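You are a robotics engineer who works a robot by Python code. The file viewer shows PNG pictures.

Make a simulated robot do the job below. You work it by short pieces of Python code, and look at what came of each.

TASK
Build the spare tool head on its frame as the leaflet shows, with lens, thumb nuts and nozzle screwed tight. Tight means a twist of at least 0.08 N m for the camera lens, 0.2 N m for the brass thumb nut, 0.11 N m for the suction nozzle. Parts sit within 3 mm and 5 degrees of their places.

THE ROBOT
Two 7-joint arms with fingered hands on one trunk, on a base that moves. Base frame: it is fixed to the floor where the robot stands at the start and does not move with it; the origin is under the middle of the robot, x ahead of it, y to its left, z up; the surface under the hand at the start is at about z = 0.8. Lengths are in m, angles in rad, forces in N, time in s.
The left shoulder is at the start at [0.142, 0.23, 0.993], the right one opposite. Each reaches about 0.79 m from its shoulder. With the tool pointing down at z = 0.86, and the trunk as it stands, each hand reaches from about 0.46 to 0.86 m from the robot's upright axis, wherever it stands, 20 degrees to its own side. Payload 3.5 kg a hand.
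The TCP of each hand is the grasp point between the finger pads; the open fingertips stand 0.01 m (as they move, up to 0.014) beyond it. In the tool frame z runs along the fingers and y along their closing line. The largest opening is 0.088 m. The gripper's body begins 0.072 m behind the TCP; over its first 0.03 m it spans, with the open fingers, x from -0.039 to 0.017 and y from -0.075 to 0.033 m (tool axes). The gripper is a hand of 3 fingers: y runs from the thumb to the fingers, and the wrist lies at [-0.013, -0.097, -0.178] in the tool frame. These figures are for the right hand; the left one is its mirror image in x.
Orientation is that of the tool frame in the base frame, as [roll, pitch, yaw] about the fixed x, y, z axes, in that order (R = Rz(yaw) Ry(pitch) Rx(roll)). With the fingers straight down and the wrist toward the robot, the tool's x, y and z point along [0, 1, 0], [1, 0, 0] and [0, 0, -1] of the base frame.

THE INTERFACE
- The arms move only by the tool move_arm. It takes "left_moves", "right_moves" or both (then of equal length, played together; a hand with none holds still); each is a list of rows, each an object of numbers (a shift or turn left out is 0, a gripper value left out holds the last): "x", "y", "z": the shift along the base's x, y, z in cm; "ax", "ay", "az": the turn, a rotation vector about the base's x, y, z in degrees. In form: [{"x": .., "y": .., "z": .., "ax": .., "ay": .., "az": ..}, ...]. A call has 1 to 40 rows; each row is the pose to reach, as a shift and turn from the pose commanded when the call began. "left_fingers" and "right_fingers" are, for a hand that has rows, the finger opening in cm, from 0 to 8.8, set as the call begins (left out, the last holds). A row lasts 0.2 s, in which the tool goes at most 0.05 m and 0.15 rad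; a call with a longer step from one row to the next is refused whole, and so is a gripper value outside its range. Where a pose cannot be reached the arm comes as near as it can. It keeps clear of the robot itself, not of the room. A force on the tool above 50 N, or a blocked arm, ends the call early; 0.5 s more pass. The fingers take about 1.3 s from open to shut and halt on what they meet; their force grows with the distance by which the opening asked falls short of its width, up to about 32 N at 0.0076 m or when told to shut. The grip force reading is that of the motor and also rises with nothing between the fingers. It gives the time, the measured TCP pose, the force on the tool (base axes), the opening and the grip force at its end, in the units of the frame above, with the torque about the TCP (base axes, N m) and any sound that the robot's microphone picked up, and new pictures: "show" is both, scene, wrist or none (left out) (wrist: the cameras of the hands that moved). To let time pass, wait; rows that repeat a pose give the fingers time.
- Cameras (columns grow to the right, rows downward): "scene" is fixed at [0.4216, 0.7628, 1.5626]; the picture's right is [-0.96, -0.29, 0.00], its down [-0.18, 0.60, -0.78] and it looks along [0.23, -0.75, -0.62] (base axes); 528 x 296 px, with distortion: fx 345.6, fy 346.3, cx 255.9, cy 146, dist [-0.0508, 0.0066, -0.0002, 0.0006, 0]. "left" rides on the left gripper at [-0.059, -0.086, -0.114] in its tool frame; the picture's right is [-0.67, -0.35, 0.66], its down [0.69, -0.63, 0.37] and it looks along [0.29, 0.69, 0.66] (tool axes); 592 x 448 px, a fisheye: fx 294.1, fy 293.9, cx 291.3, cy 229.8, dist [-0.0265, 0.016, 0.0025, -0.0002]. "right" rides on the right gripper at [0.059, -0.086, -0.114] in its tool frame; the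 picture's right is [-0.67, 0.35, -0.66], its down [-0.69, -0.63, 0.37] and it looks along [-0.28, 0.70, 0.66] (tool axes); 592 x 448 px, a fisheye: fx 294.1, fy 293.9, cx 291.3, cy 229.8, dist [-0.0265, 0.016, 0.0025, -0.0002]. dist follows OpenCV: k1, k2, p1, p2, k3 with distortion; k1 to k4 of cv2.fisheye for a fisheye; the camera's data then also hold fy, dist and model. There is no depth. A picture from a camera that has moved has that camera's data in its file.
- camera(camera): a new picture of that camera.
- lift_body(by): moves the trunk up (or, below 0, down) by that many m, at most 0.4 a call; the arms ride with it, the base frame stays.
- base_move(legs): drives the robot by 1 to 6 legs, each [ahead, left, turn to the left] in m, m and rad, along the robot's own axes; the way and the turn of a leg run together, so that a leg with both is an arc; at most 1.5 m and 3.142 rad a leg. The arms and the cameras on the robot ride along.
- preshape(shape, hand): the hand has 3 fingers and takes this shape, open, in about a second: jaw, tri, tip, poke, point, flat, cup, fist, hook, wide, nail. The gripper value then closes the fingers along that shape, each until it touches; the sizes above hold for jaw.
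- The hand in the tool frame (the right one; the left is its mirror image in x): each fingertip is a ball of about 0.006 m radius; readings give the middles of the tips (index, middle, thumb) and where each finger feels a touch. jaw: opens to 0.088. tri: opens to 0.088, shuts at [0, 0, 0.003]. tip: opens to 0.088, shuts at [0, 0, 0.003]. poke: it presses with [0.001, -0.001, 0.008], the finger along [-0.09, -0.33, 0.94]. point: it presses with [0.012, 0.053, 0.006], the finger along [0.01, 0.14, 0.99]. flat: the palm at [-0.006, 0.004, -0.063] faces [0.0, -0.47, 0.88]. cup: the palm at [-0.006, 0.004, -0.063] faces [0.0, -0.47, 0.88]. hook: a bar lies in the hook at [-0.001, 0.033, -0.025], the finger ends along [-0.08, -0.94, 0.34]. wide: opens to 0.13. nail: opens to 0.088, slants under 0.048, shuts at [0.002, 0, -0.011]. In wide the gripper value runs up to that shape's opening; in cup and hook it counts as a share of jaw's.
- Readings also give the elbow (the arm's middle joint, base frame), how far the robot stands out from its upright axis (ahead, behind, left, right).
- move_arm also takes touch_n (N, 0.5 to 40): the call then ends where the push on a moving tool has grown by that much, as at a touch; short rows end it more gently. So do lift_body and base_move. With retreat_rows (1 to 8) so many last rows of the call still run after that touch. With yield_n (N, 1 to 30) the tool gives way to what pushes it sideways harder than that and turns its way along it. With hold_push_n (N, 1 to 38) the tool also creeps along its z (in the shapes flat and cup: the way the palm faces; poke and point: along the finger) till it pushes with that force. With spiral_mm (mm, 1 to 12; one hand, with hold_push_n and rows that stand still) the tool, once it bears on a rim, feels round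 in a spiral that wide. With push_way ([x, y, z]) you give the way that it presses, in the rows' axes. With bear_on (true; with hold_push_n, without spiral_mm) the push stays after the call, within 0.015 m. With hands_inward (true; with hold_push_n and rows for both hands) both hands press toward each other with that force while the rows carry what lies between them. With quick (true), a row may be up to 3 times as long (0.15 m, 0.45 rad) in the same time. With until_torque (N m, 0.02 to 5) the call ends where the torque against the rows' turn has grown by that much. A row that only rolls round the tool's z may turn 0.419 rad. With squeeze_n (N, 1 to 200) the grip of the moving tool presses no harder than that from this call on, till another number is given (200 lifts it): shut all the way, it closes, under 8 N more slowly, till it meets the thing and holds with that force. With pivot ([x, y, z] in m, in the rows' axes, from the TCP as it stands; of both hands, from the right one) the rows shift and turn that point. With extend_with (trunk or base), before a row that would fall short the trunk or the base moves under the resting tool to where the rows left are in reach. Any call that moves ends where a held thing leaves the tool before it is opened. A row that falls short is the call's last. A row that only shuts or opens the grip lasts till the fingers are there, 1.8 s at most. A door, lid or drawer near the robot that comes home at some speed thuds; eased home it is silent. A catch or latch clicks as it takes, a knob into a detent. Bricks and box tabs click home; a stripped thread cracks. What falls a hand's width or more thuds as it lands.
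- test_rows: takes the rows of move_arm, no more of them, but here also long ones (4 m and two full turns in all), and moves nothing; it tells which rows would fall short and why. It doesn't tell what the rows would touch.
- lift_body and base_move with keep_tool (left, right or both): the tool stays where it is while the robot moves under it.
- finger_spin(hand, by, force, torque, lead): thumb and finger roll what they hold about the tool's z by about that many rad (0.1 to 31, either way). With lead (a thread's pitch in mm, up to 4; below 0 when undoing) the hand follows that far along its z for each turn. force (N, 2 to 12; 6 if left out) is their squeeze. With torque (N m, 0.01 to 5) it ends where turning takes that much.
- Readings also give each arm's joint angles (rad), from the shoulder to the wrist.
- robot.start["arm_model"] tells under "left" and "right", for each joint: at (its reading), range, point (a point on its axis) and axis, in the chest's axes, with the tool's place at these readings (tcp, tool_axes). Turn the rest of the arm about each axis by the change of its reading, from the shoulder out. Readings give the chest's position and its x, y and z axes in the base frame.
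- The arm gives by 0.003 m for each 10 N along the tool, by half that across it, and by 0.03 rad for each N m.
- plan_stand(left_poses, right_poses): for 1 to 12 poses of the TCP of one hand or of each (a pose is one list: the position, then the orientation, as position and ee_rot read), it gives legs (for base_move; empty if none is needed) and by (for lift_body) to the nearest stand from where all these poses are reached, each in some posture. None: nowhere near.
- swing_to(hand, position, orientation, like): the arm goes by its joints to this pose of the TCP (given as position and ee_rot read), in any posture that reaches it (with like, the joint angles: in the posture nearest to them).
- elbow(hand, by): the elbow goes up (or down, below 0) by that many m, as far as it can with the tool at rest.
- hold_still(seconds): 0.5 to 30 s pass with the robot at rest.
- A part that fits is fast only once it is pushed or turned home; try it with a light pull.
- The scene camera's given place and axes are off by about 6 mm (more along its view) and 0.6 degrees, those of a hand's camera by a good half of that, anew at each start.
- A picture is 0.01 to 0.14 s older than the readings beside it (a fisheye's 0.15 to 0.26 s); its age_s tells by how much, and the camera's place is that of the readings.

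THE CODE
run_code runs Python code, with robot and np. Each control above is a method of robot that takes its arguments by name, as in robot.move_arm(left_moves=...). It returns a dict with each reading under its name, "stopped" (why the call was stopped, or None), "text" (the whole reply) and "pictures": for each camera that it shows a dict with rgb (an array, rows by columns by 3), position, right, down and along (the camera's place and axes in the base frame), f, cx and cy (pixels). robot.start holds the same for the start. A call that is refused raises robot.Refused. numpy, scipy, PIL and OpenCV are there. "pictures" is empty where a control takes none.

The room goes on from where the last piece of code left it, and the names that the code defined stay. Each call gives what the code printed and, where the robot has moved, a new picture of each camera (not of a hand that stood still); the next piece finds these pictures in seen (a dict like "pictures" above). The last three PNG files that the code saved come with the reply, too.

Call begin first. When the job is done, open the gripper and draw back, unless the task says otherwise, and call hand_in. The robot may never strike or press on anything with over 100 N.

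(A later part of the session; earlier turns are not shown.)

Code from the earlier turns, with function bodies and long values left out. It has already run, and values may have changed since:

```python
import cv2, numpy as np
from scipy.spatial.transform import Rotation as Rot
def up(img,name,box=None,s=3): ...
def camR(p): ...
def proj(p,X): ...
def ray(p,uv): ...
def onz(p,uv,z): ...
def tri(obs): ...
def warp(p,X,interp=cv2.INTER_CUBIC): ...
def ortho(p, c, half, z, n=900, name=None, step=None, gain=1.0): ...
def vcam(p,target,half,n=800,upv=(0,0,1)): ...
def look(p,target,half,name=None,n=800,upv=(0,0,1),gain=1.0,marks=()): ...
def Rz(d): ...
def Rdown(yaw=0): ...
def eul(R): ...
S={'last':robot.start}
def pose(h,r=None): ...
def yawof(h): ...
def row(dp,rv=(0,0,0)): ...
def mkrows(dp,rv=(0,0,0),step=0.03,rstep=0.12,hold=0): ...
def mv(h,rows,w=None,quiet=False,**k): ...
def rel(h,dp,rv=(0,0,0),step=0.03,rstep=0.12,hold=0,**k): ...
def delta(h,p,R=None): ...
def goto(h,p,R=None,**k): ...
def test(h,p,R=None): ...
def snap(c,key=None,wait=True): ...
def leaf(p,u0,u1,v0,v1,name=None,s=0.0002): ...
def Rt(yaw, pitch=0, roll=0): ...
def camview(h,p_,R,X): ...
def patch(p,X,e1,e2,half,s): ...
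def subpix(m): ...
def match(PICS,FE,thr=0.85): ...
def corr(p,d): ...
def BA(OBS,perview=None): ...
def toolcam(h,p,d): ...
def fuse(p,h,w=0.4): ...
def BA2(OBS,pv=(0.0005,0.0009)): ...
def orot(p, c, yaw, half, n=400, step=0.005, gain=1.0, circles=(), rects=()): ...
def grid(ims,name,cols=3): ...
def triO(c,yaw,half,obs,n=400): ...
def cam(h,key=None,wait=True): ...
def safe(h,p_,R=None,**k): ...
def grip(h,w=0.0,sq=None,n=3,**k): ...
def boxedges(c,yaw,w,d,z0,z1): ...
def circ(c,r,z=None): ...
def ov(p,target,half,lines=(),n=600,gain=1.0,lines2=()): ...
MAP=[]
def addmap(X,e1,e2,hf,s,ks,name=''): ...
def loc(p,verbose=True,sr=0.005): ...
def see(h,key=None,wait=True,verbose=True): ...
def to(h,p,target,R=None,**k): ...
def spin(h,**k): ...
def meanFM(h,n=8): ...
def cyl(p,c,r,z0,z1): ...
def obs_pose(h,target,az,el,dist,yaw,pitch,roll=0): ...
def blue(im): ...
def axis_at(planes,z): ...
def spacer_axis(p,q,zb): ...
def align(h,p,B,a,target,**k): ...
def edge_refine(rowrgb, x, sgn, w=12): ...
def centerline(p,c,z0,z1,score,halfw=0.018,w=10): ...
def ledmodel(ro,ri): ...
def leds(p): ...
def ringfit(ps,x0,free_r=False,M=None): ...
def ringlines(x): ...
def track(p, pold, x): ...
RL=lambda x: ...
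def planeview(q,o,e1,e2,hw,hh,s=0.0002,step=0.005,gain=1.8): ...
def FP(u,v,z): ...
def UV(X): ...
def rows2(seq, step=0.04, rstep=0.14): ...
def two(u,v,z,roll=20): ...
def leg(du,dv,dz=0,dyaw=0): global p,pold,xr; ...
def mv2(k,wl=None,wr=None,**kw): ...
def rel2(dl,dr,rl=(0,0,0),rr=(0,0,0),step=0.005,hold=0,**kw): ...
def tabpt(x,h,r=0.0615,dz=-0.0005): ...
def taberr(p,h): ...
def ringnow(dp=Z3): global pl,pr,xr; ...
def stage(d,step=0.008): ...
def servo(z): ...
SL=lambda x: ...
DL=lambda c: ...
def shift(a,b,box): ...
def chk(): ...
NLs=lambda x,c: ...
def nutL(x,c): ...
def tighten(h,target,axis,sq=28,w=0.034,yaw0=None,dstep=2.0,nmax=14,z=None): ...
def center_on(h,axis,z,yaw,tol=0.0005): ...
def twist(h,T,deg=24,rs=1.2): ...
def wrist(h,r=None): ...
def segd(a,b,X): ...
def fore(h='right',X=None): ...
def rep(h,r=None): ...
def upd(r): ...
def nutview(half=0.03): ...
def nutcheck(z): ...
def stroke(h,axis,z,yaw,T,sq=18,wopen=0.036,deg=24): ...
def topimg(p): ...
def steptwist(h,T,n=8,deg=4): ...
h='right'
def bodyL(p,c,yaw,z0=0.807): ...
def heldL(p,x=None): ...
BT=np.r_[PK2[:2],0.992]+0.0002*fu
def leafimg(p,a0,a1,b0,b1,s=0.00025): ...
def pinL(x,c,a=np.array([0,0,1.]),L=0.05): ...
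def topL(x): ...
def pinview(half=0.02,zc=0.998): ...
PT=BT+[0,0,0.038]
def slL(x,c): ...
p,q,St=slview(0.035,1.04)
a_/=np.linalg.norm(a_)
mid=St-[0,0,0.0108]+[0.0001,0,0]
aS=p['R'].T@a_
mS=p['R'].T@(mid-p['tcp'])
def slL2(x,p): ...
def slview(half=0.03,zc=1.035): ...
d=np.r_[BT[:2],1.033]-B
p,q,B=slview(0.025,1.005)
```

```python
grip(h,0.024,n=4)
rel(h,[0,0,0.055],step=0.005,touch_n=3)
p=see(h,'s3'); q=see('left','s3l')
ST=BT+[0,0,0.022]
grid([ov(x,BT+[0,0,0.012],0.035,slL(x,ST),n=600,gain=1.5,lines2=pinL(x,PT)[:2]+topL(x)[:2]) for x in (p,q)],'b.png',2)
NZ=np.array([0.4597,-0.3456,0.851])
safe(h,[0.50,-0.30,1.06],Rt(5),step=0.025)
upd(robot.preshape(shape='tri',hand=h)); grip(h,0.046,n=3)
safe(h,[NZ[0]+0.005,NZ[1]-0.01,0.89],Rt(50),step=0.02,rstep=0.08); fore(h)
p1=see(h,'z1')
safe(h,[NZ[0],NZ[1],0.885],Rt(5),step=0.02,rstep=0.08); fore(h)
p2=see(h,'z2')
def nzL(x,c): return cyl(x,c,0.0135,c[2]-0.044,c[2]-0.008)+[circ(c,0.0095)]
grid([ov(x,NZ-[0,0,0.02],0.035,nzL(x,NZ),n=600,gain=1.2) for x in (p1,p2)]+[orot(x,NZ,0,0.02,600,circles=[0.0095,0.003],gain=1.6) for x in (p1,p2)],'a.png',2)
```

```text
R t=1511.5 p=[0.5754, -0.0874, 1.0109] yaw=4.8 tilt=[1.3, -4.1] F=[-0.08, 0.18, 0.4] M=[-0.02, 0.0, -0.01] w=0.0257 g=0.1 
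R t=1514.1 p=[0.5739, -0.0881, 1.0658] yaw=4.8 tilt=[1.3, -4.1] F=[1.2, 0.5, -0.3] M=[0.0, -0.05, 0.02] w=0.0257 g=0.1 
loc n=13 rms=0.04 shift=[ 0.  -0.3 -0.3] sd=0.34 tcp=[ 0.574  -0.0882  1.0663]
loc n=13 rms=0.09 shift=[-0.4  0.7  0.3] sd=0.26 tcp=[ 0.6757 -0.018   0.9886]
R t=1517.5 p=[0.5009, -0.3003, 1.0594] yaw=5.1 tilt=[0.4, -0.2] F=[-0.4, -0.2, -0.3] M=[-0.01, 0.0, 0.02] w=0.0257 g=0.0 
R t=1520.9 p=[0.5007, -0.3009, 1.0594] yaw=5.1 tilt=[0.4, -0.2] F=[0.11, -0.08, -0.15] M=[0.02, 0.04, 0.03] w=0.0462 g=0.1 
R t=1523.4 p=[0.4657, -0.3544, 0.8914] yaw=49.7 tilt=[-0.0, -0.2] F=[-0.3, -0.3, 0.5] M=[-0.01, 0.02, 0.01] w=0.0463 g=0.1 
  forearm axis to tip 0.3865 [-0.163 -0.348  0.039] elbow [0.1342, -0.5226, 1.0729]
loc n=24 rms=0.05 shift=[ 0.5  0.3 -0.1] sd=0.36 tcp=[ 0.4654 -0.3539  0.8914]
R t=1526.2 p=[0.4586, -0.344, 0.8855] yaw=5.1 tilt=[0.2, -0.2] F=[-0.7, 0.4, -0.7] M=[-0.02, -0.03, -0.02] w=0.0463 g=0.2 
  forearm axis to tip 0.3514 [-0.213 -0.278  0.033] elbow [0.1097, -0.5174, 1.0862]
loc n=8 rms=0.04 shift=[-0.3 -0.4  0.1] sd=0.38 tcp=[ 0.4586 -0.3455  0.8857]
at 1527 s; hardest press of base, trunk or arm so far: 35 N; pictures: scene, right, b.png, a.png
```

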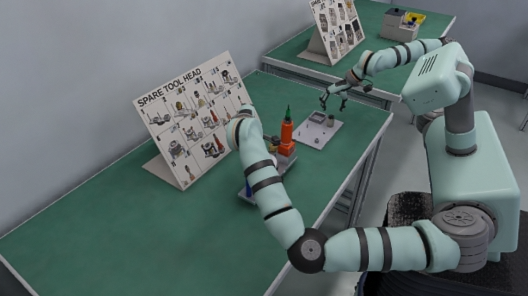

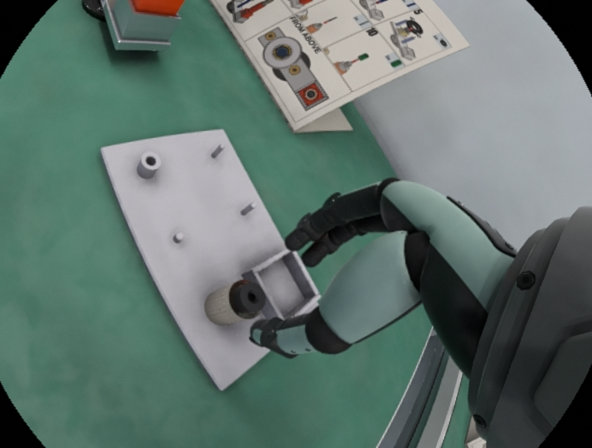

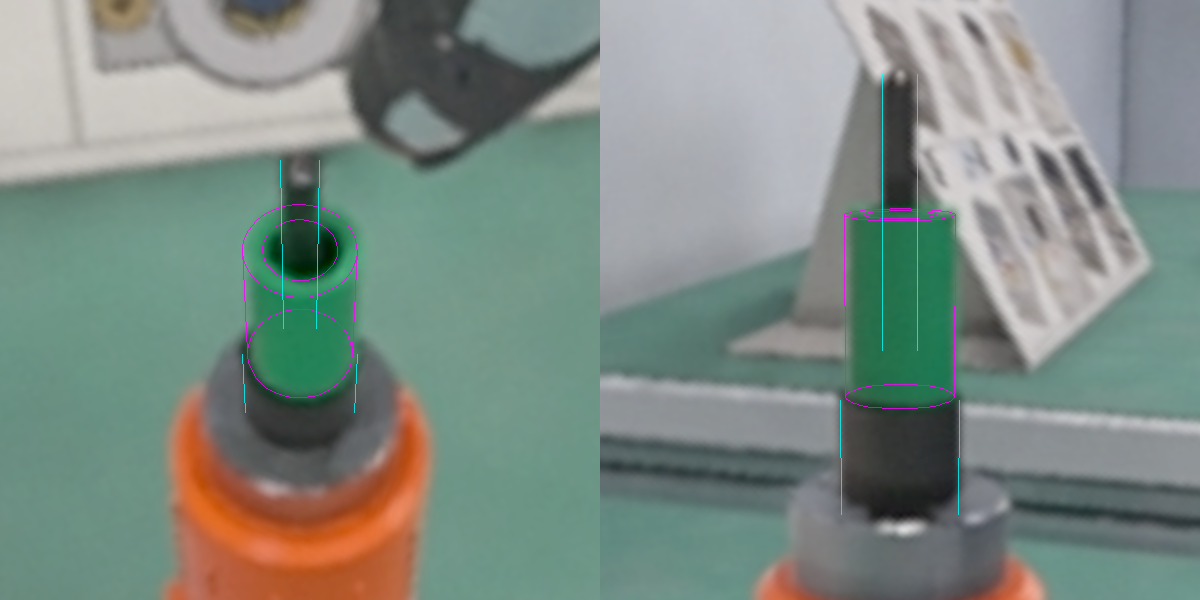

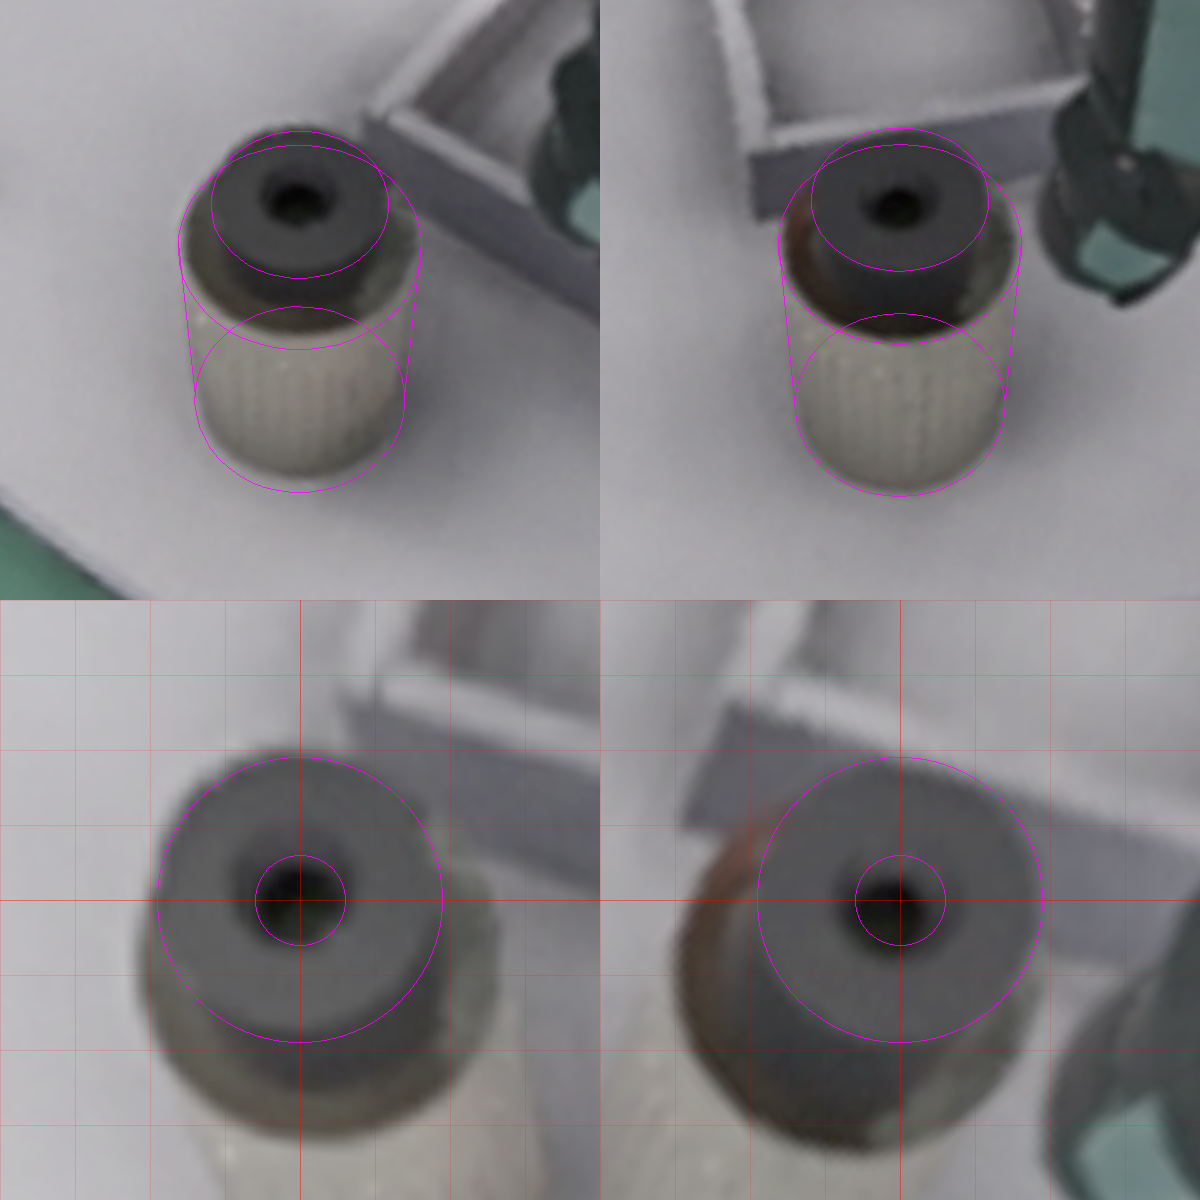

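```python
MAP[:]=[m for m in MAP if m['name']!='noz']
NZ=NZ+[0.0001,0.0002,0]
def nzL(x,c): return cyl(x,c,0.013,c[2]-0.044,c[2]-0.008)+[circ(c,0.0095)]
grip(h,0.040,n=3)
ax=NZ-Rt(5)@np.array([0.0003,0.0,0])
p=center_on(h,ax,0.86,5,tol=0.0008)
p=center_on(h,ax,0.835,5,tol=0.0004)
p0=p
grip(h,0.0,sq=9,n=10); print(meanFM(h,2),S['last'][h+'_fingertips'],S['last'][h+'_gripper_width'],S['last'][h+'_grasp_force'])
pg=see(h,'zg')
offZ=pg['R'].T@(NZ-pg['tcp']); print(offZ)
rel(h,[0,0,0.005],step=0.001)
print(meanFM(h,3),S['last'][h+'_fingertips'])
a=see(h); upd(robot.hold_still(seconds=4)); p=see(h,'zg2'); print(shift(a,p,(250,255,315,300)),S['last'][h+'_fingertips'])
grid([ov(p0,NZ-[0,0,0.02],0.035,nzL(p0,NZ),n=550,gain=1.3)]+[ov(x,NZ-[0,0,0.02],0.035,nzL(x,x['tcp']+x['R']@offZ),n=550,gain=1.3) for x in (pg,p)],'a.png',3)
```

```text
R t=1527.6 p=[0.4585, -0.3442, 0.8855] yaw=5.2 tilt=[0.4, -0.1] F=[0.16, -0.06, -0.04] M=[0.0, 0.04, -0.01] w=0.0391 g=0.1 
R t=1529.7 p=[0.4596, -0.3464, 0.8585] yaw=5.2 tilt=[0.0, 0.3] F=[0.7, 0.2, 0.1] M=[-0.03, 0.01, 0.0] w=0.0394 g=0.2 
centred [0.4 0.4 0.6]
R t=1532.1 p=[0.4599, -0.345, 0.8342] yaw=5.2 tilt=[0.0, 0.3] F=[-0.5, -0.1, -0.9] M=[0.0, -0.01, 0.03] w=0.0395 g=0.1 
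centred [0.2 0.  0.2]
R t=1535.7 p=[0.4599, -0.345, 0.8346] yaw=5.2 tilt=[0.0, 0.3] F=[0.19, -0.25, -0.06] M=[0.01, -0.03, 0.02] w=0.0165 g=9.2 [[0.0055, 0.0105, 0.004], [-0.0067, 0.0097, 0.0029], [0.0001, -0.0135, 0.0037]]
(array([ 0.02, -0.02,  0.16]), array([ 0.   , -0.03 , -0.015])) [[0.0083, 0.0142, 0.0045], [-0.007, 0.0144, 0.003], [0.0001, -0.0176, 0.0032]] 0.0166 8.6
loc n=4 rms=0.04 shift=[0.1 0.1 0.3] sd=0.43 tcp=[ 0.4595 -0.3457  0.835 ]
[ 0.00023387  0.00023111 -0.01599478]
R t=1538.4 p=[0.4599, -0.3463, 0.84] yaw=5.2 tilt=[0.0, 0.3] F=[-0.1, -0.5, -0.6] M=[0.03, 0.02, 0.01] w=0.0165 g=9.3 [[0.0058, 0.0108, 0.0045], [-0.0067, 0.0099, 0.0031], [-0.0003, -0.0138, 0.0036]]
(array([ 0.27,  0.12, -0.32]), array([ 0.01 , -0.003,  0.   ])) [[0.0088, 0.0131, 0.0033], [-0.007, 0.0144, 0.003], [0.0002, -0.0191, 0.003]]
loc n=5 rms=0.04 shift=[-0.2 -0.3 -0.6] sd=0.42 tcp=[ 0.4596 -0.3459  0.8395]
loc n=5 rms=0.04 shift=[-0.1 -0.3 -0.6] sd=0.42 tcp=[ 0.4596 -0.3459  0.8395]
[-0.35 -0.97  0.99] [[0.0088, 0.0131, 0.0033], [-0.007, 0.0144, 0.003], [0.0008, -0.0181, 0.0036]]
at 1545 s; hardest press of base, trunk or arm so far: 35 N; pictures: scene, right, a.png
```

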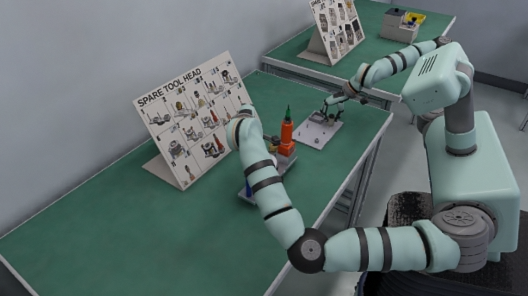

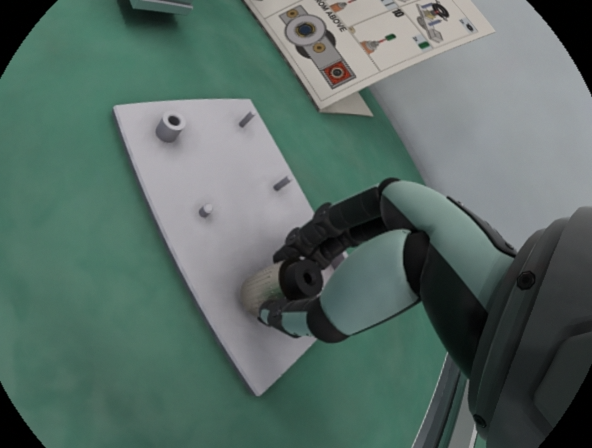

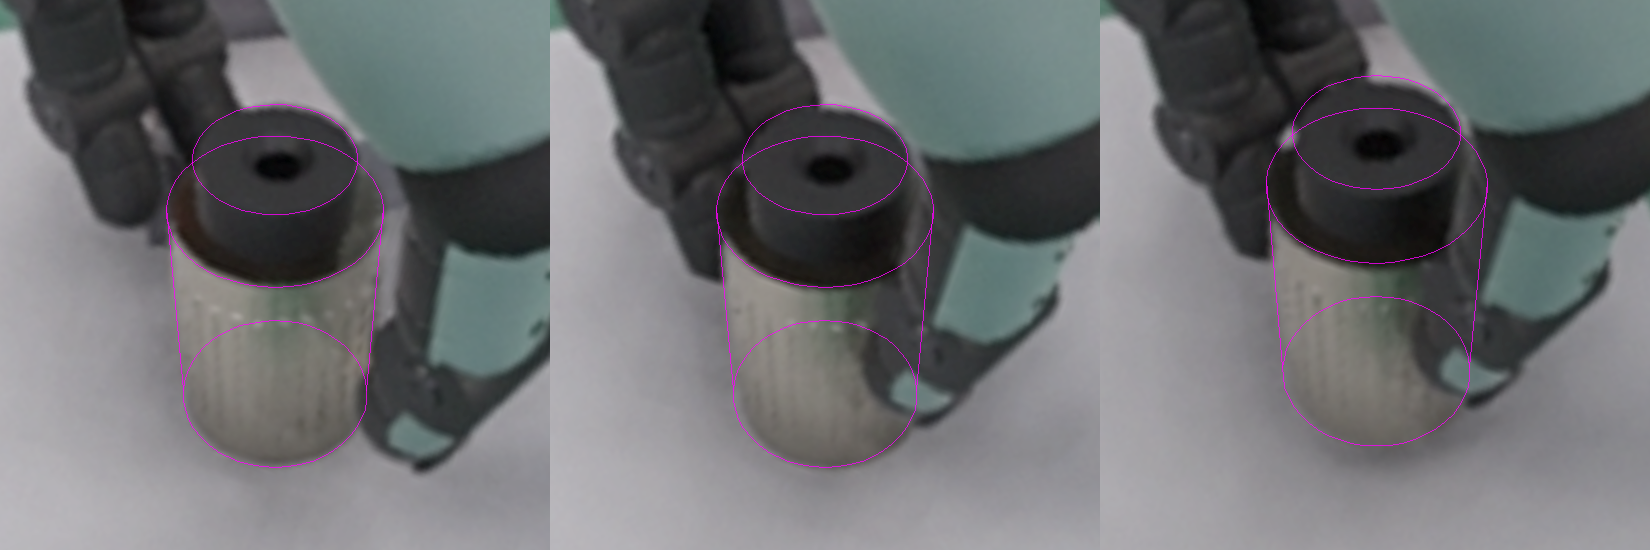

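```python
bx=(250,255,315,300)
rel(h,[0,0,0.03],step=0.003)
b=snap(h); print(shift(p,b,bx),S['last'][h+'_fingertips'])
rel(h,[0,0,0.215],step=0.018)
b=snap(h); print(shift(p,b,bx),S['last'][h+'_fingertips'])
safe(h,[BT[0],BT[1],1.078],Rt(15),step=0.015)
aZ=np.array([0,0,-1.]); mZ=offZ+[0,0,0.026]   # middle of the knurled body
def nzL2(x,p):
    a=p['R']@aZ; m=p['tcp']+p['R']@mZ; Rr=Rot.from_rotvec(np.cross([0,0,1.],a)).as_matrix()
    n=np.cross(m-x['position'],a); n/=np.linalg.norm(n)
    return [np.array([m+a*0.018+s*n*0.013,m-a*0.018+s*n*0.013]) for s in(-1,1)]+[m+circ([0,0,0],r,z)@Rr.T for r,z in((0.013,0.018),(0.0095,0.026),(0.013,-0.018))]
def nzview(half=0.03,zc=1.035):
    p=see('right',verbose=False); q=see('left',verbose=False)
    B=p['tcp']+p['R']@(mZ-0.018*aZ); print('nozzle bottom - BT',np.round((B-BT)*1000,1),'axis',np.round(p['R']@aZ,3))
    c=np.r_[BT[:2],zc]
    grid([ov(x,c,half,nzL2(x,p),n=600,gain=1.5,lines2=pinL(x,PT)[:2]+topL(x)[:2]+slL(x,ST)[:2]) for x in (p,q)]+[ov(x,c,half,n=600,gain=1.5) for x in (p,q)],'a.png',2)
    return p,q,B
p,q,B=nzview(0.04,1.06)
```

```text
R t=1547.2 p=[0.4603, -0.347, 0.87] yaw=5.2 tilt=[-0.1, 0.3] F=[-0.3, 1.4, 0.5] M=[-0.02, -0.01, 0.0] w=0.0167 g=8.6 [[0.0066, 0.0098, 0.0043], [-0.0047, 0.0102, 0.0027], [0.0011, -0.0142, 0.0024]]
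[-0.02 -0.27  0.97] [[0.008, 0.0143, 0.0042], [-0.007, 0.0144, 0.003], [0.0008, -0.0181, 0.0036]]
R t=1550.5 p=[0.4609, -0.3473, 1.0835] yaw=5.2 tilt=[0.0, 0.3] F=[-0.4, 0.2, 0.4] M=[-0.01, -0.03, -0.02] w=0.0167 g=6.7 [[0.006, 0.0113, 0.0036], [-0.0052, 0.0114, 0.004], [0.0009, -0.0146, 0.0038]]
[0.97 0.65 0.93] [[0.008, 0.0143, 0.0042], [-0.0063, 0.0145, 0.0033], [0.0008, -0.0181, 0.0036]]
R t=1555.3 p=[0.5722, -0.086, 1.0797] yaw=14.6 tilt=[-0.2, -0.2] F=[0.6, 0.3, 0.1] M=[-0.02, -0.02, -0.01] w=0.0167 g=6.1 [[0.0059, 0.0098, 0.0035], [-0.0053, 0.0107, 0.0046], [-0.0003, -0.0138, 0.0037]]
nozzle bottom - BT [-1.1  2.  59. ] axis [-0.004  0.004  1.   ]
at 1556 s; hardest press of base, trunk or arm so far: 35 N; pictures: scene, right, a.png
```

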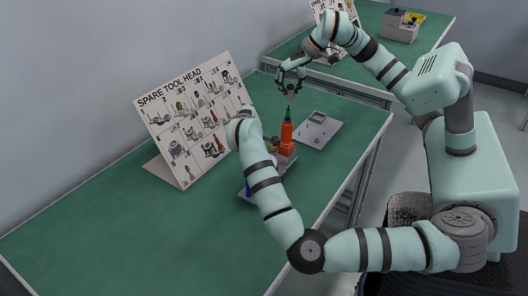

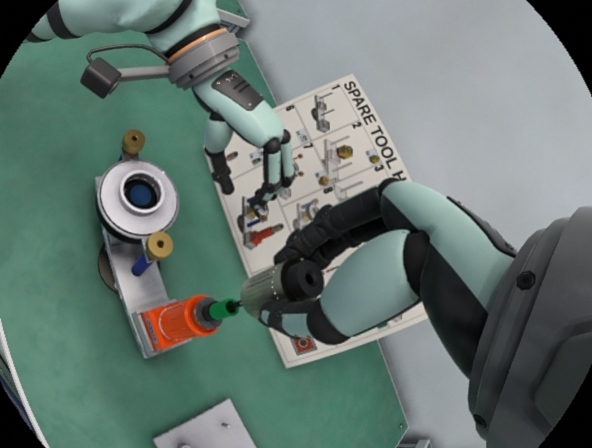

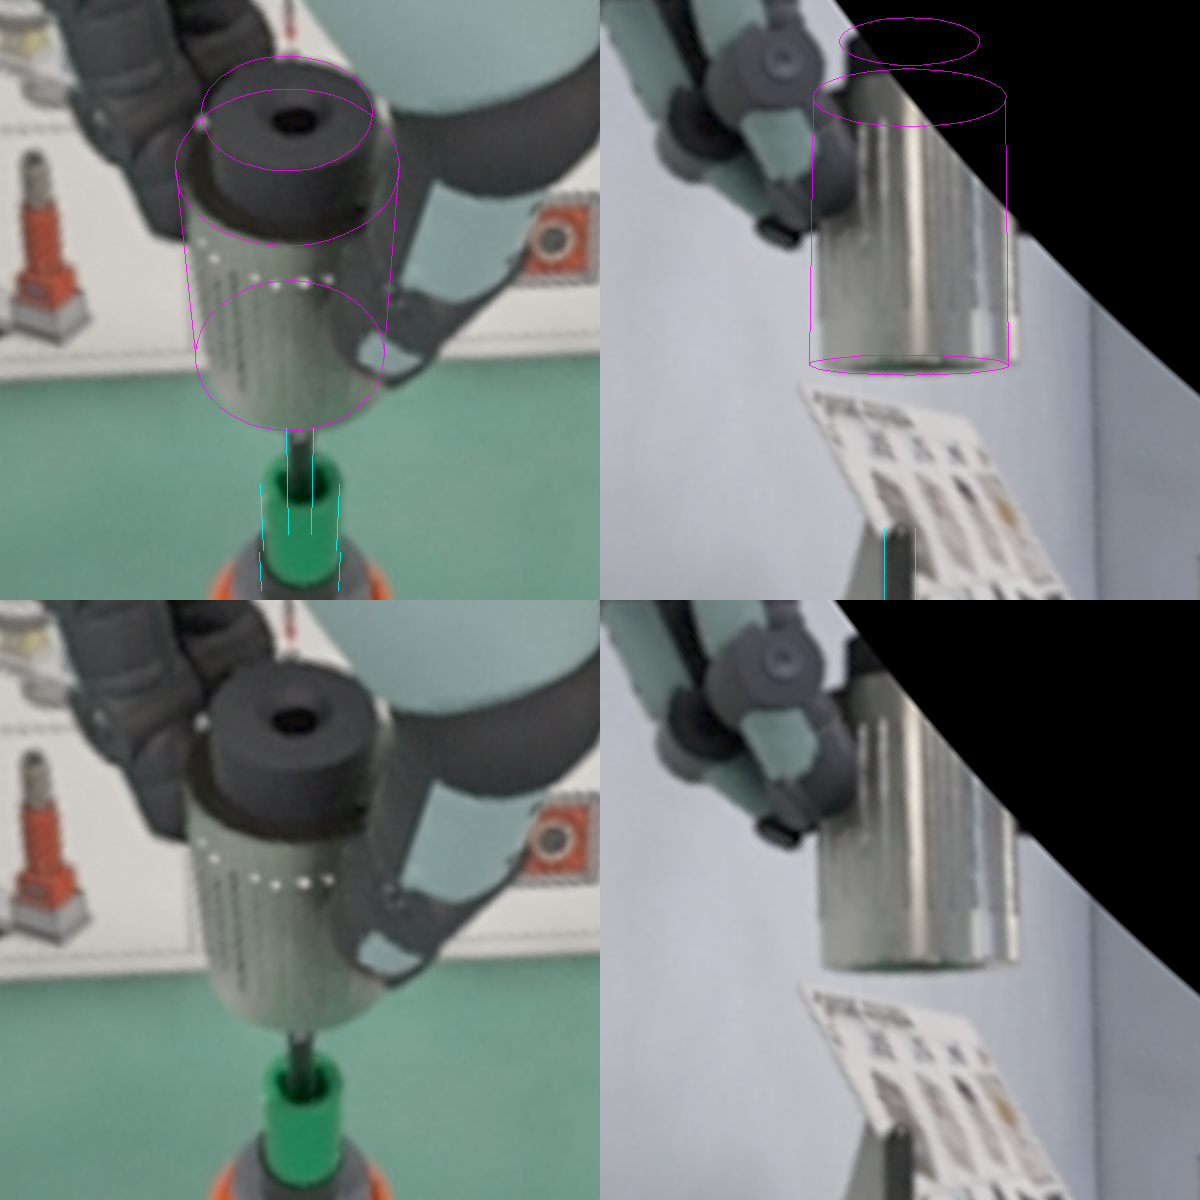

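```python
mZ=mZ+p['R'].T@np.array([-0.0015,-0.0006,0])
B=p['tcp']+p['R']@(mZ-0.018*aZ)
rel(h,np.r_[BT[:2],1.035]-B,step=0.004)
p=see(h,verbose=False); B=p['tcp']+p['R']@(mZ-0.018*aZ); print(B-BT)
rel(h,np.r_[BT[:2],1.018]-B,step=0.002,touch_n=2.5)
p,q,B=nzview(0.035,1.03)
```

```text
R t=1557.6 p=[0.5767, -0.0866, 1.064] yaw=14.6 tilt=[-0.1, -0.2] F=[-0.4, 0.9, -0.1] M=[-0.01, 0.01, 0.02] w=0.0172 g=6.4 [[0.0058, 0.0098, 0.0044], [-0.0066, 0.0098, 0.0032], [0.0014, -0.014, 0.0029]]
[0.00043038 0.00037405 0.04395217]
R t=1560.9 p=[0.5752, -0.0895, 1.0444] yaw=14.6 tilt=[-0.1, -0.2] F=[-0.2, -1.3, -0.3] M=[-0.02, 0.02, 0.0] w=0.0171 g=6.5 [[0.0064, 0.0099, 0.0044], [-0.0052, 0.0106, 0.003], [-0.0001, -0.0143, 0.0028]]
nozzle bottom - BT [-0.3 -1.4 24. ] axis [-0.005  0.003  1.   ]
at 1562 s; hardest press of base, trunk or arm so far: 35 N; pictures: scene, right, a.png
```

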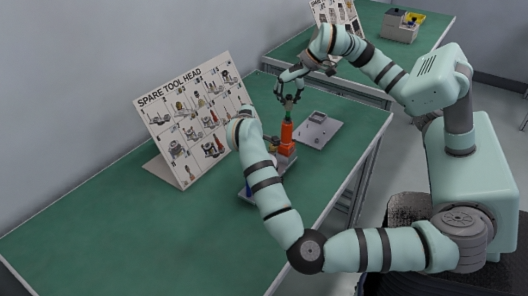

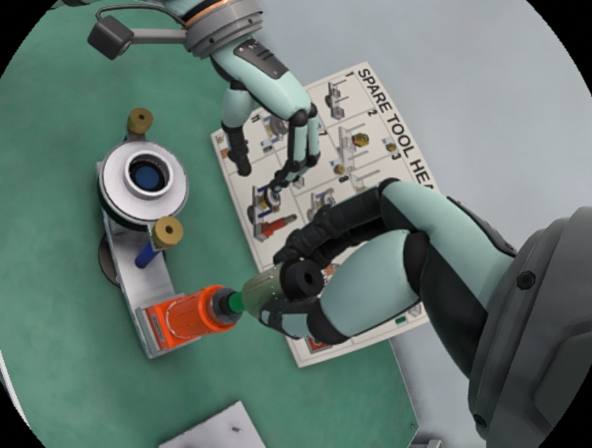

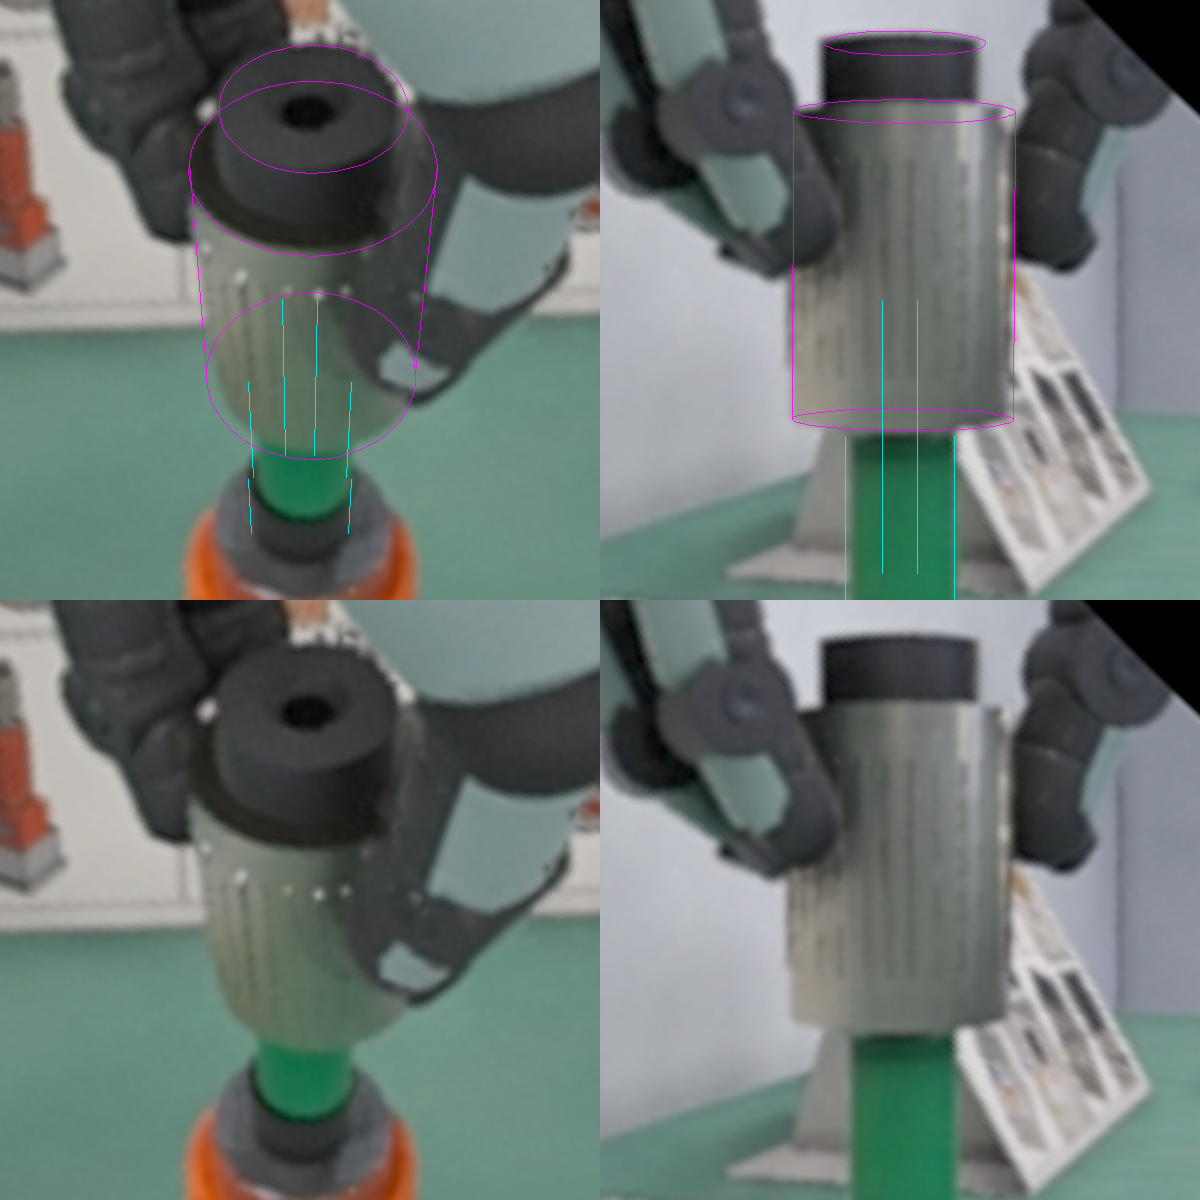

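```python
mZ=mZ+p['R'].T@np.array([0.0004,0.0002,0])
rel(h,[0,0.0009,0],quiet=True)
r=rel(h,[0,0,-0.018],step=0.001,touch_n=2.5)
p,q,B=nzview(0.035,1.015)
print(meanFM(h,2))
```

```text
R t=1566.7 p=[0.5761, -0.0878, 1.03] yaw=14.6 tilt=[-0.1, -0.2] F=[-0.4, 0.1, -1.0] M=[0.02, 0.01, -0.03] w=0.0147 g=6.1 [[0.0063, 0.0099, 0.0042], [-0.0058, 0.0102, 0.0039], [-0.0005, -0.0137, 0.0026]]
nozzle bottom - BT [ 0.2 -0.6  8.3] axis [-0.005  0.003  1.   ]
(array([-0.03, -0.1 , -0.5 ]), array([ 0.005,  0.005, -0.005]))
at 1569 s; hardest press of base, trunk or arm so far: 35 N; pictures: scene, right, a.png
```

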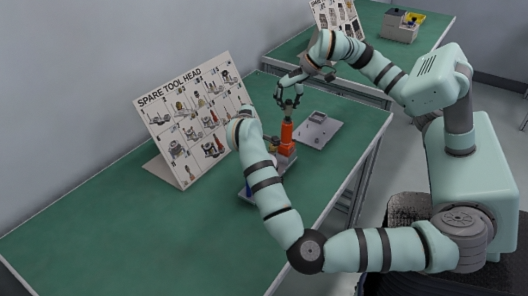

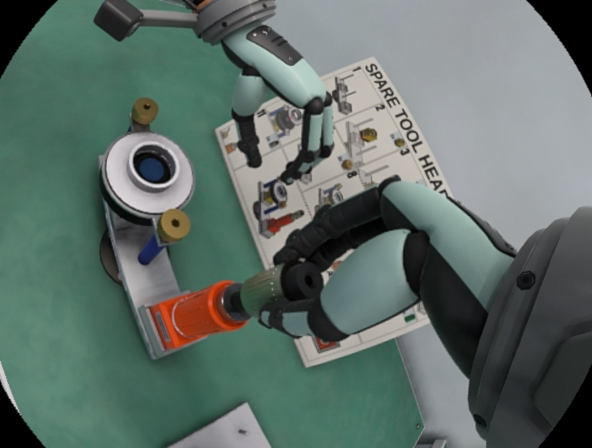

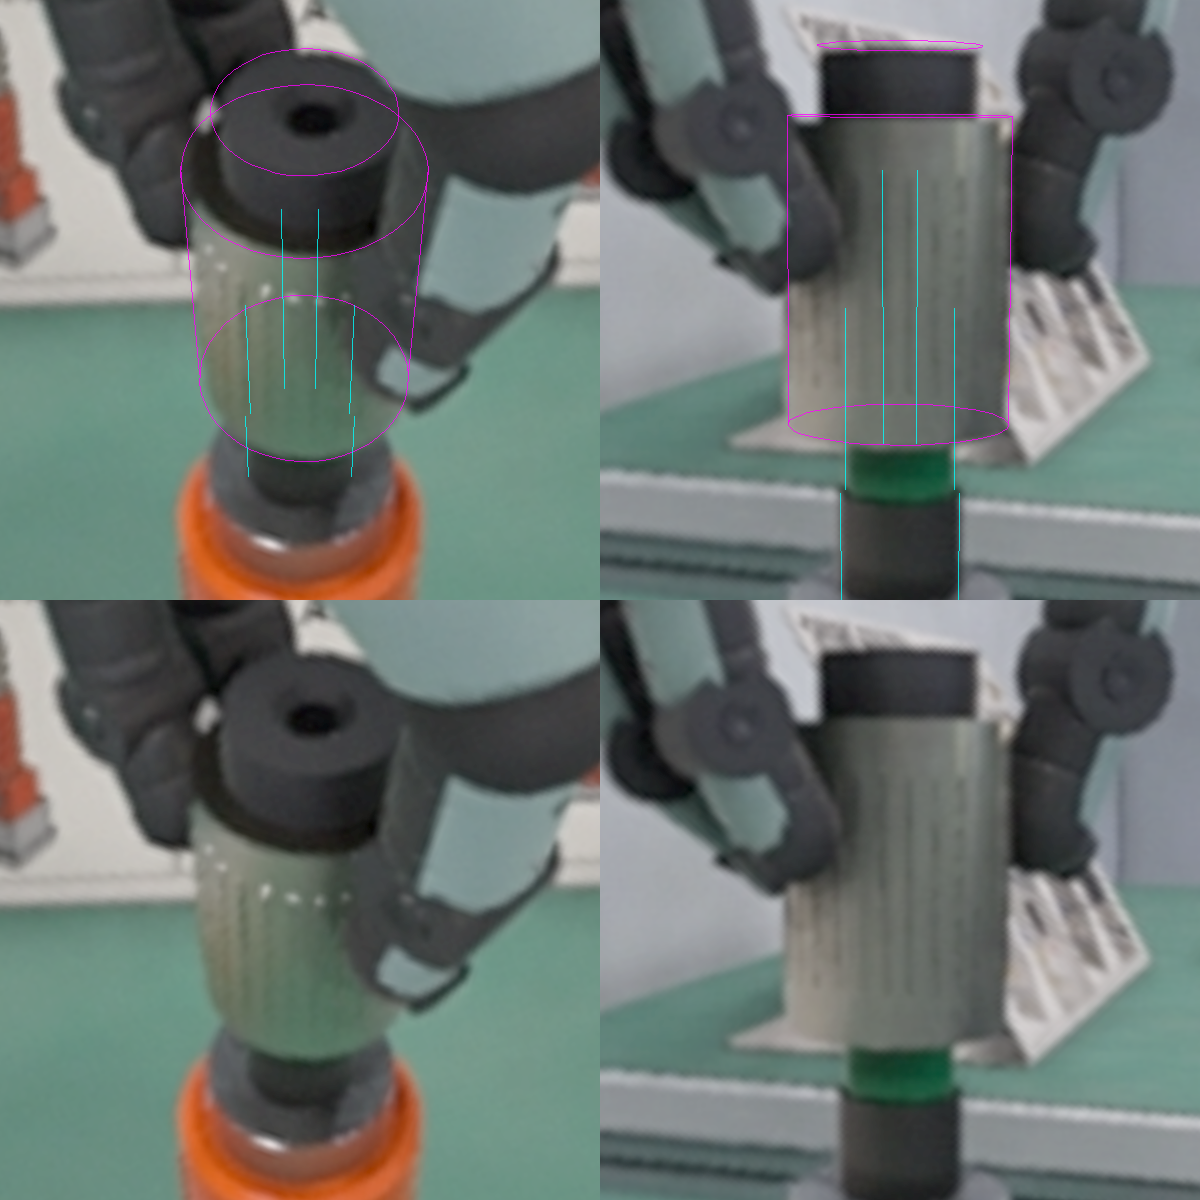

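```python
mZ=mZ+p['R'].T@np.array([0.0001,-0.0008,-0.0003])
rel(h,[0,0.0012,0],[np.radians(-0.6),0,0],quiet=True)
r=rel(h,[0,0,-0.02],step=0.0008,touch_n=2.5)
p,q,B=nzview(0.035,1.005)
print(meanFM(h,2))
```

```text
R t=1573.9 p=[0.575, -0.085, 1.0139] yaw=14.6 tilt=[-0.6, -0.3] F=[-0.4, -0.4, -0.1] M=[-0.03, 0.05, 0.02] w=0.0178 g=7.3 [[0.0054, 0.0106, 0.0028], [-0.0042, 0.0108, 0.003], [0.0003, -0.0135, 0.0031]] stopped in row 21 (right hand): TOUCH
nozzle bottom - BT [ 0.3  0.1 -7.1] axis [-0.005  0.011  1.   ]
(array([-0.25,  0.1 , -1.26]), array([0.  , 0.01, 0.  ]))
at 1576 s; hardest press of base, trunk or arm so far: 35 N; pictures: scene, right, a.png
```

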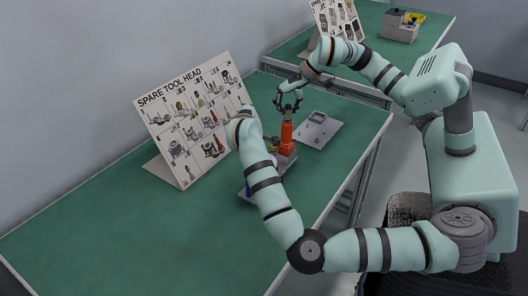

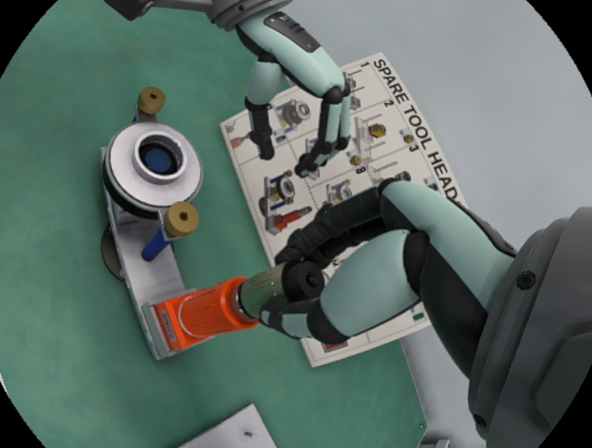

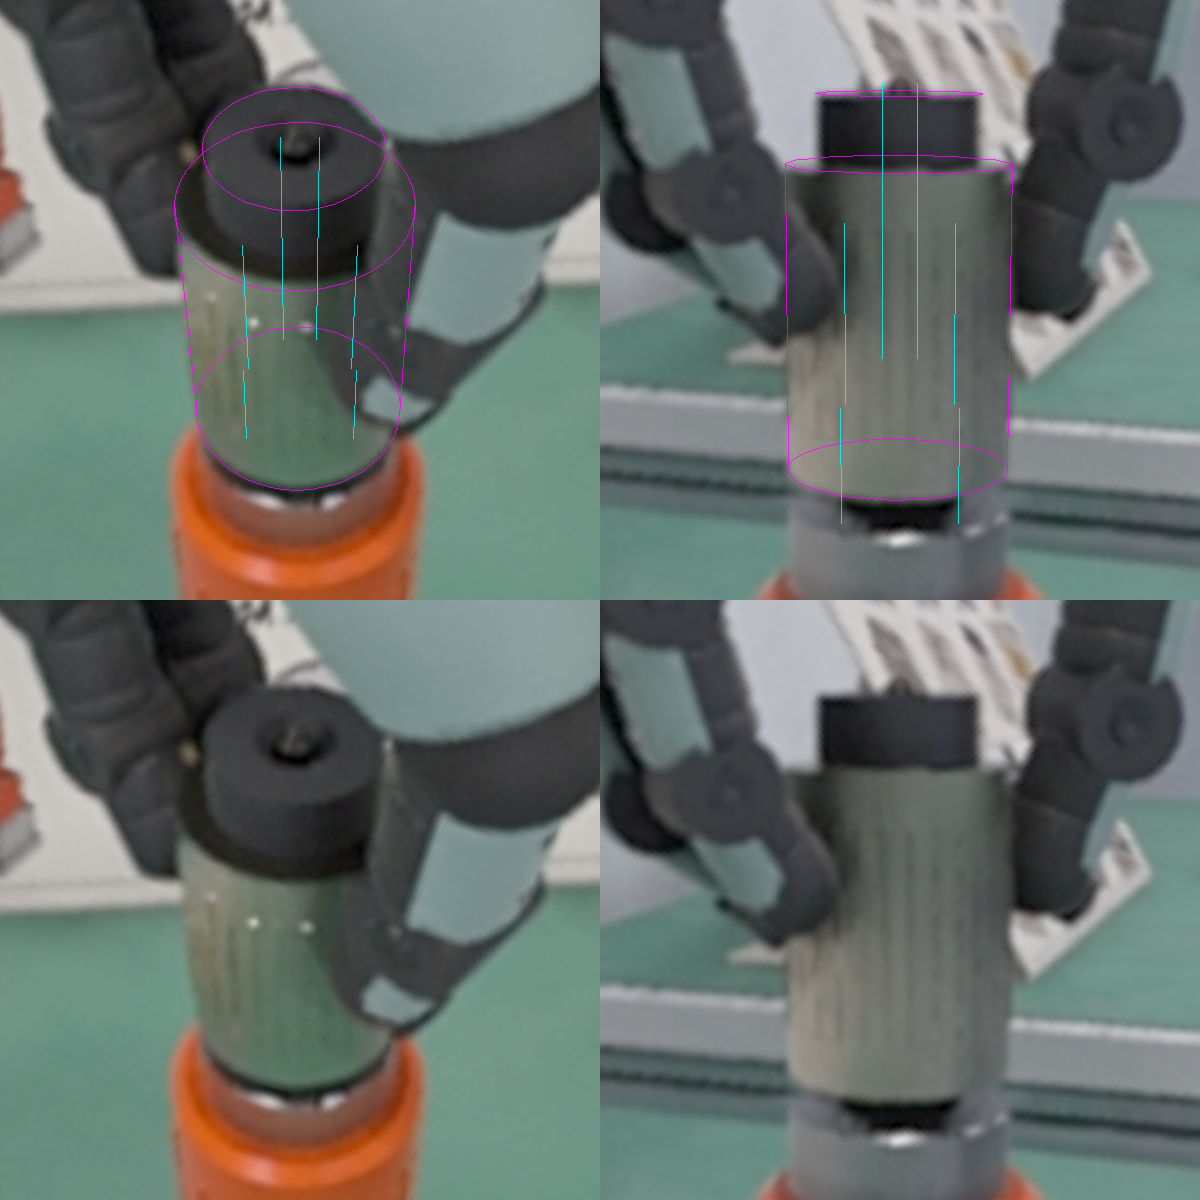

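```python
print(test(h,pose(h)[0],Rt(-35)).split('\n')[0])
pv=np.r_[(BT-p['tcp'])[:2],0].tolist(); print(pv)
r=rel(h,[0,0,0],[0,0,np.radians(-48)],rstep=np.radians(3),hold_push_n=3,pivot=pv)
print(meanFM(h,2))
p,q,B=nzview(0.035,1.005)
```

```text
every row is in reach
[-0.0009859857217208168, -0.0013649992856536314, 0.0]
R t=1579.5 p=[0.5764, -0.0872, 1.0113] yaw=-33.1 tilt=[-0.6, 0.5] F=[0.0, -0.9, 2.4] M=[-0.01, -0.01, 0.04] w=0.0184 g=9.7 [[0.0064, 0.0096, 0.0031], [-0.0066, 0.0111, 0.0031], [-0.0004, -0.0138, 0.0024]]
(array([-0.8 , -0.62,  1.72]), array([ 0.015, -0.02 ,  0.005]))
nozzle bottom - BT [-0.5  0.8 -7.8] axis [0.009 0.011 1.   ]
at 1582 s; hardest press of base, trunk or arm so far: 35 N; pictures: scene, right, a.png
```

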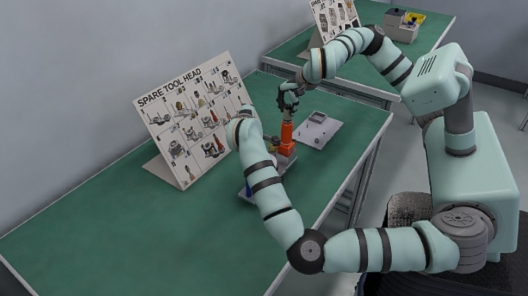

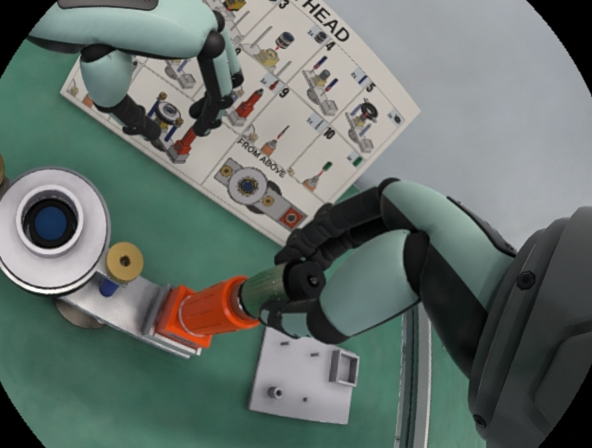

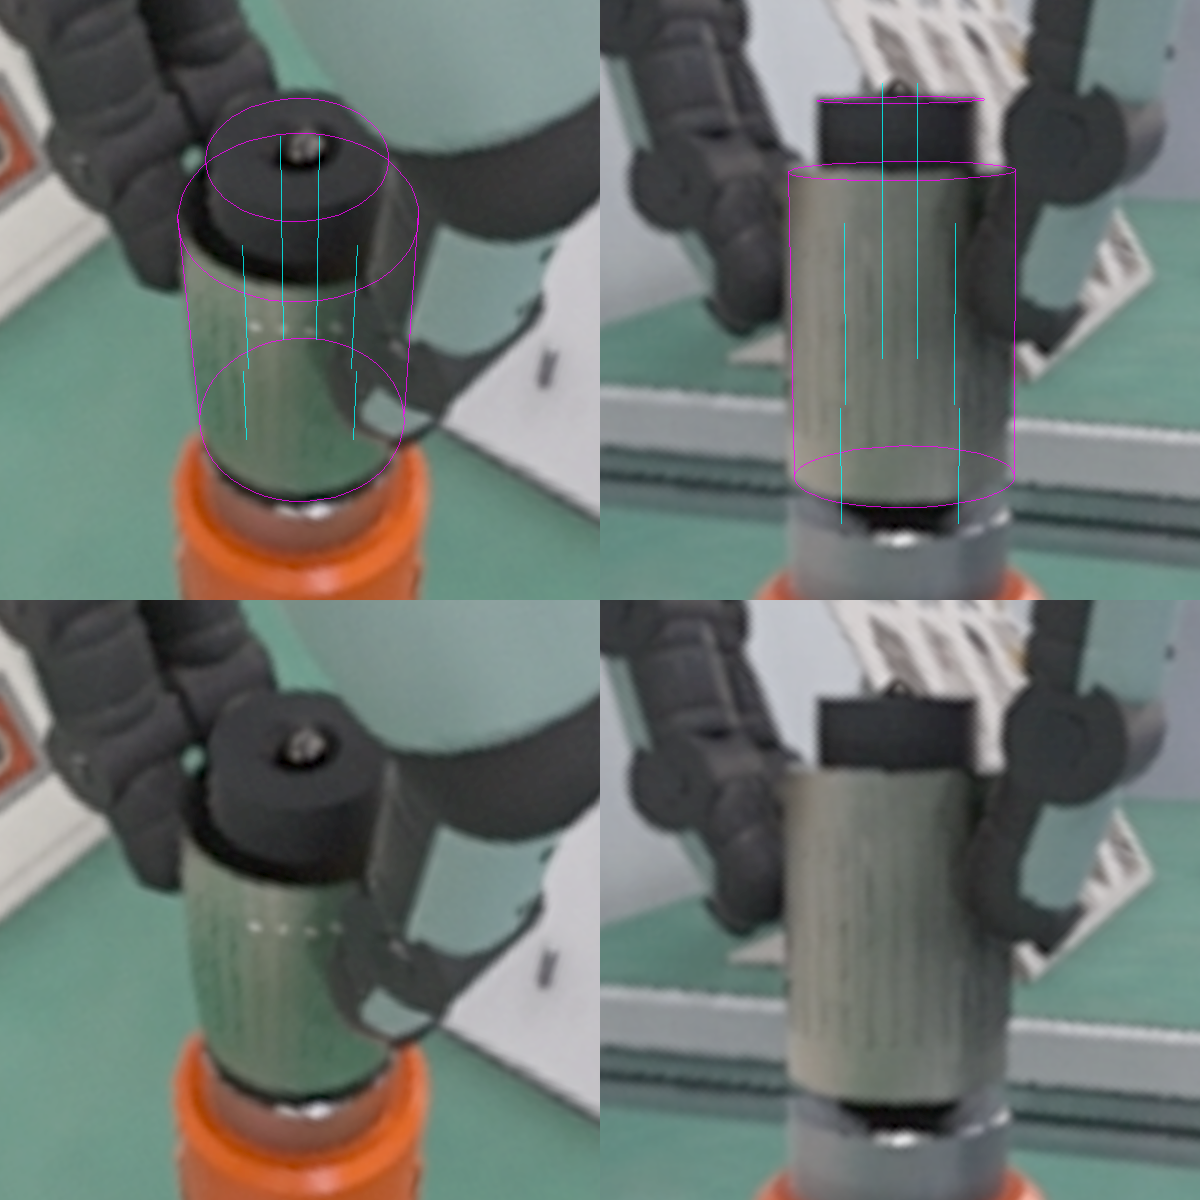

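```python
rel(h,[0,0,0.0005],quiet=True)
grip(h,0.04,n=4)
rel(h,[0,0,0.045],step=0.006,touch_n=3)
rel(h,[0,0,0],[0,0,np.radians(23)],rstep=0.08)
upd(robot.preshape(shape='tip',hand=h)); grip(h,0.04,n=3); print(S['last'][h+'_fingertips'])
p=see(h,verbose=False); to(h,p,np.r_[BT[:2],1.04],Rt(-10),step=0.006)
p=center_on(h,BT,1.0135,-10)
def nzcheck(zb):
    p=see(h,verbose=False); q=see('left',verbose=False); N=np.r_[BT[:2],zb+0.044]; c=np.r_[BT[:2],1.003]
    print('tcp-axis',np.round((p['tcp']-N)*1000,1))
    grid([ov(x,c,0.035,nzL(x,N),gain=1.5) for x in (p,q)],'a.png',2)
    return p,q
r=spin(h,by=6.3,force=5,lead=1.3)
p,q=nzcheck(0.983)
```

```text
R t=1583.8 p=[0.5773, -0.0863, 1.0107] yaw=-33.1 tilt=[-0.6, 0.6] F=[-0.01, -0.27, 0.57] M=[0.01, 0.02, -0.01] w=0.0394 g=0.1 
R t=1586.0 p=[0.576, -0.086, 1.0562] yaw=-33.1 tilt=[-0.6, 0.6] F=[0.4, -0.1, -0.4] M=[-0.01, 0.04, -0.01] w=0.0394 g=0.0 
R t=1587.6 p=[0.5765, -0.0865, 1.0567] yaw=-10.2 tilt=[-0.8, -0.2] F=[0.1, -0.3, -0.8] M=[0.01, 0.04, 0.0] w=0.0394 g=0.1 
R t=1590.1 p=[0.5771, -0.0857, 1.057] yaw=-10.4 tilt=[-0.8, -0.1] F=[0.04, 0.26, 0.11] M=[-0.03, -0.02, 0.0] w=0.0400 g=0.1 
[[-0.0001, 0.0263, 0.0028], [-0.0071, -0.0045, -0.0395], [-0.0001, -0.0269, 0.0019]]
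R t=1591.7 p=[0.5762, -0.0873, 1.0403] yaw=-9.8 tilt=[0.2, 0.4] F=[-0.2, -0.6, 0.3] M=[0.02, 0.05, 0.02] w=0.0400 g=0.0 
R t=1593.7 p=[0.5745, -0.0886, 1.0145] yaw=-9.9 tilt=[0.1, -0.2] F=[0.5, 0.5, -0.2] M=[-0.02, -0.01, 0.01] w=0.0400 g=0.0 
centred [ 0.5 -0.2  0.3]
R t=1618.3 p=[0.5762, -0.0884, 1.0118] yaw=-9.9 tilt=[0.0, -0.2] F=[0.3, -0.15, 0.07] M=[-0.01, 0.0, 0.04] w=0.0289 g=0.0  fingers rolled: 6.301 strokes: 10
tcp-axis [  0.2   0.2 -15.1]
at 1619 s; hardest press of base, trunk or arm so far: 35 N; pictures: scene, right, a.png
```

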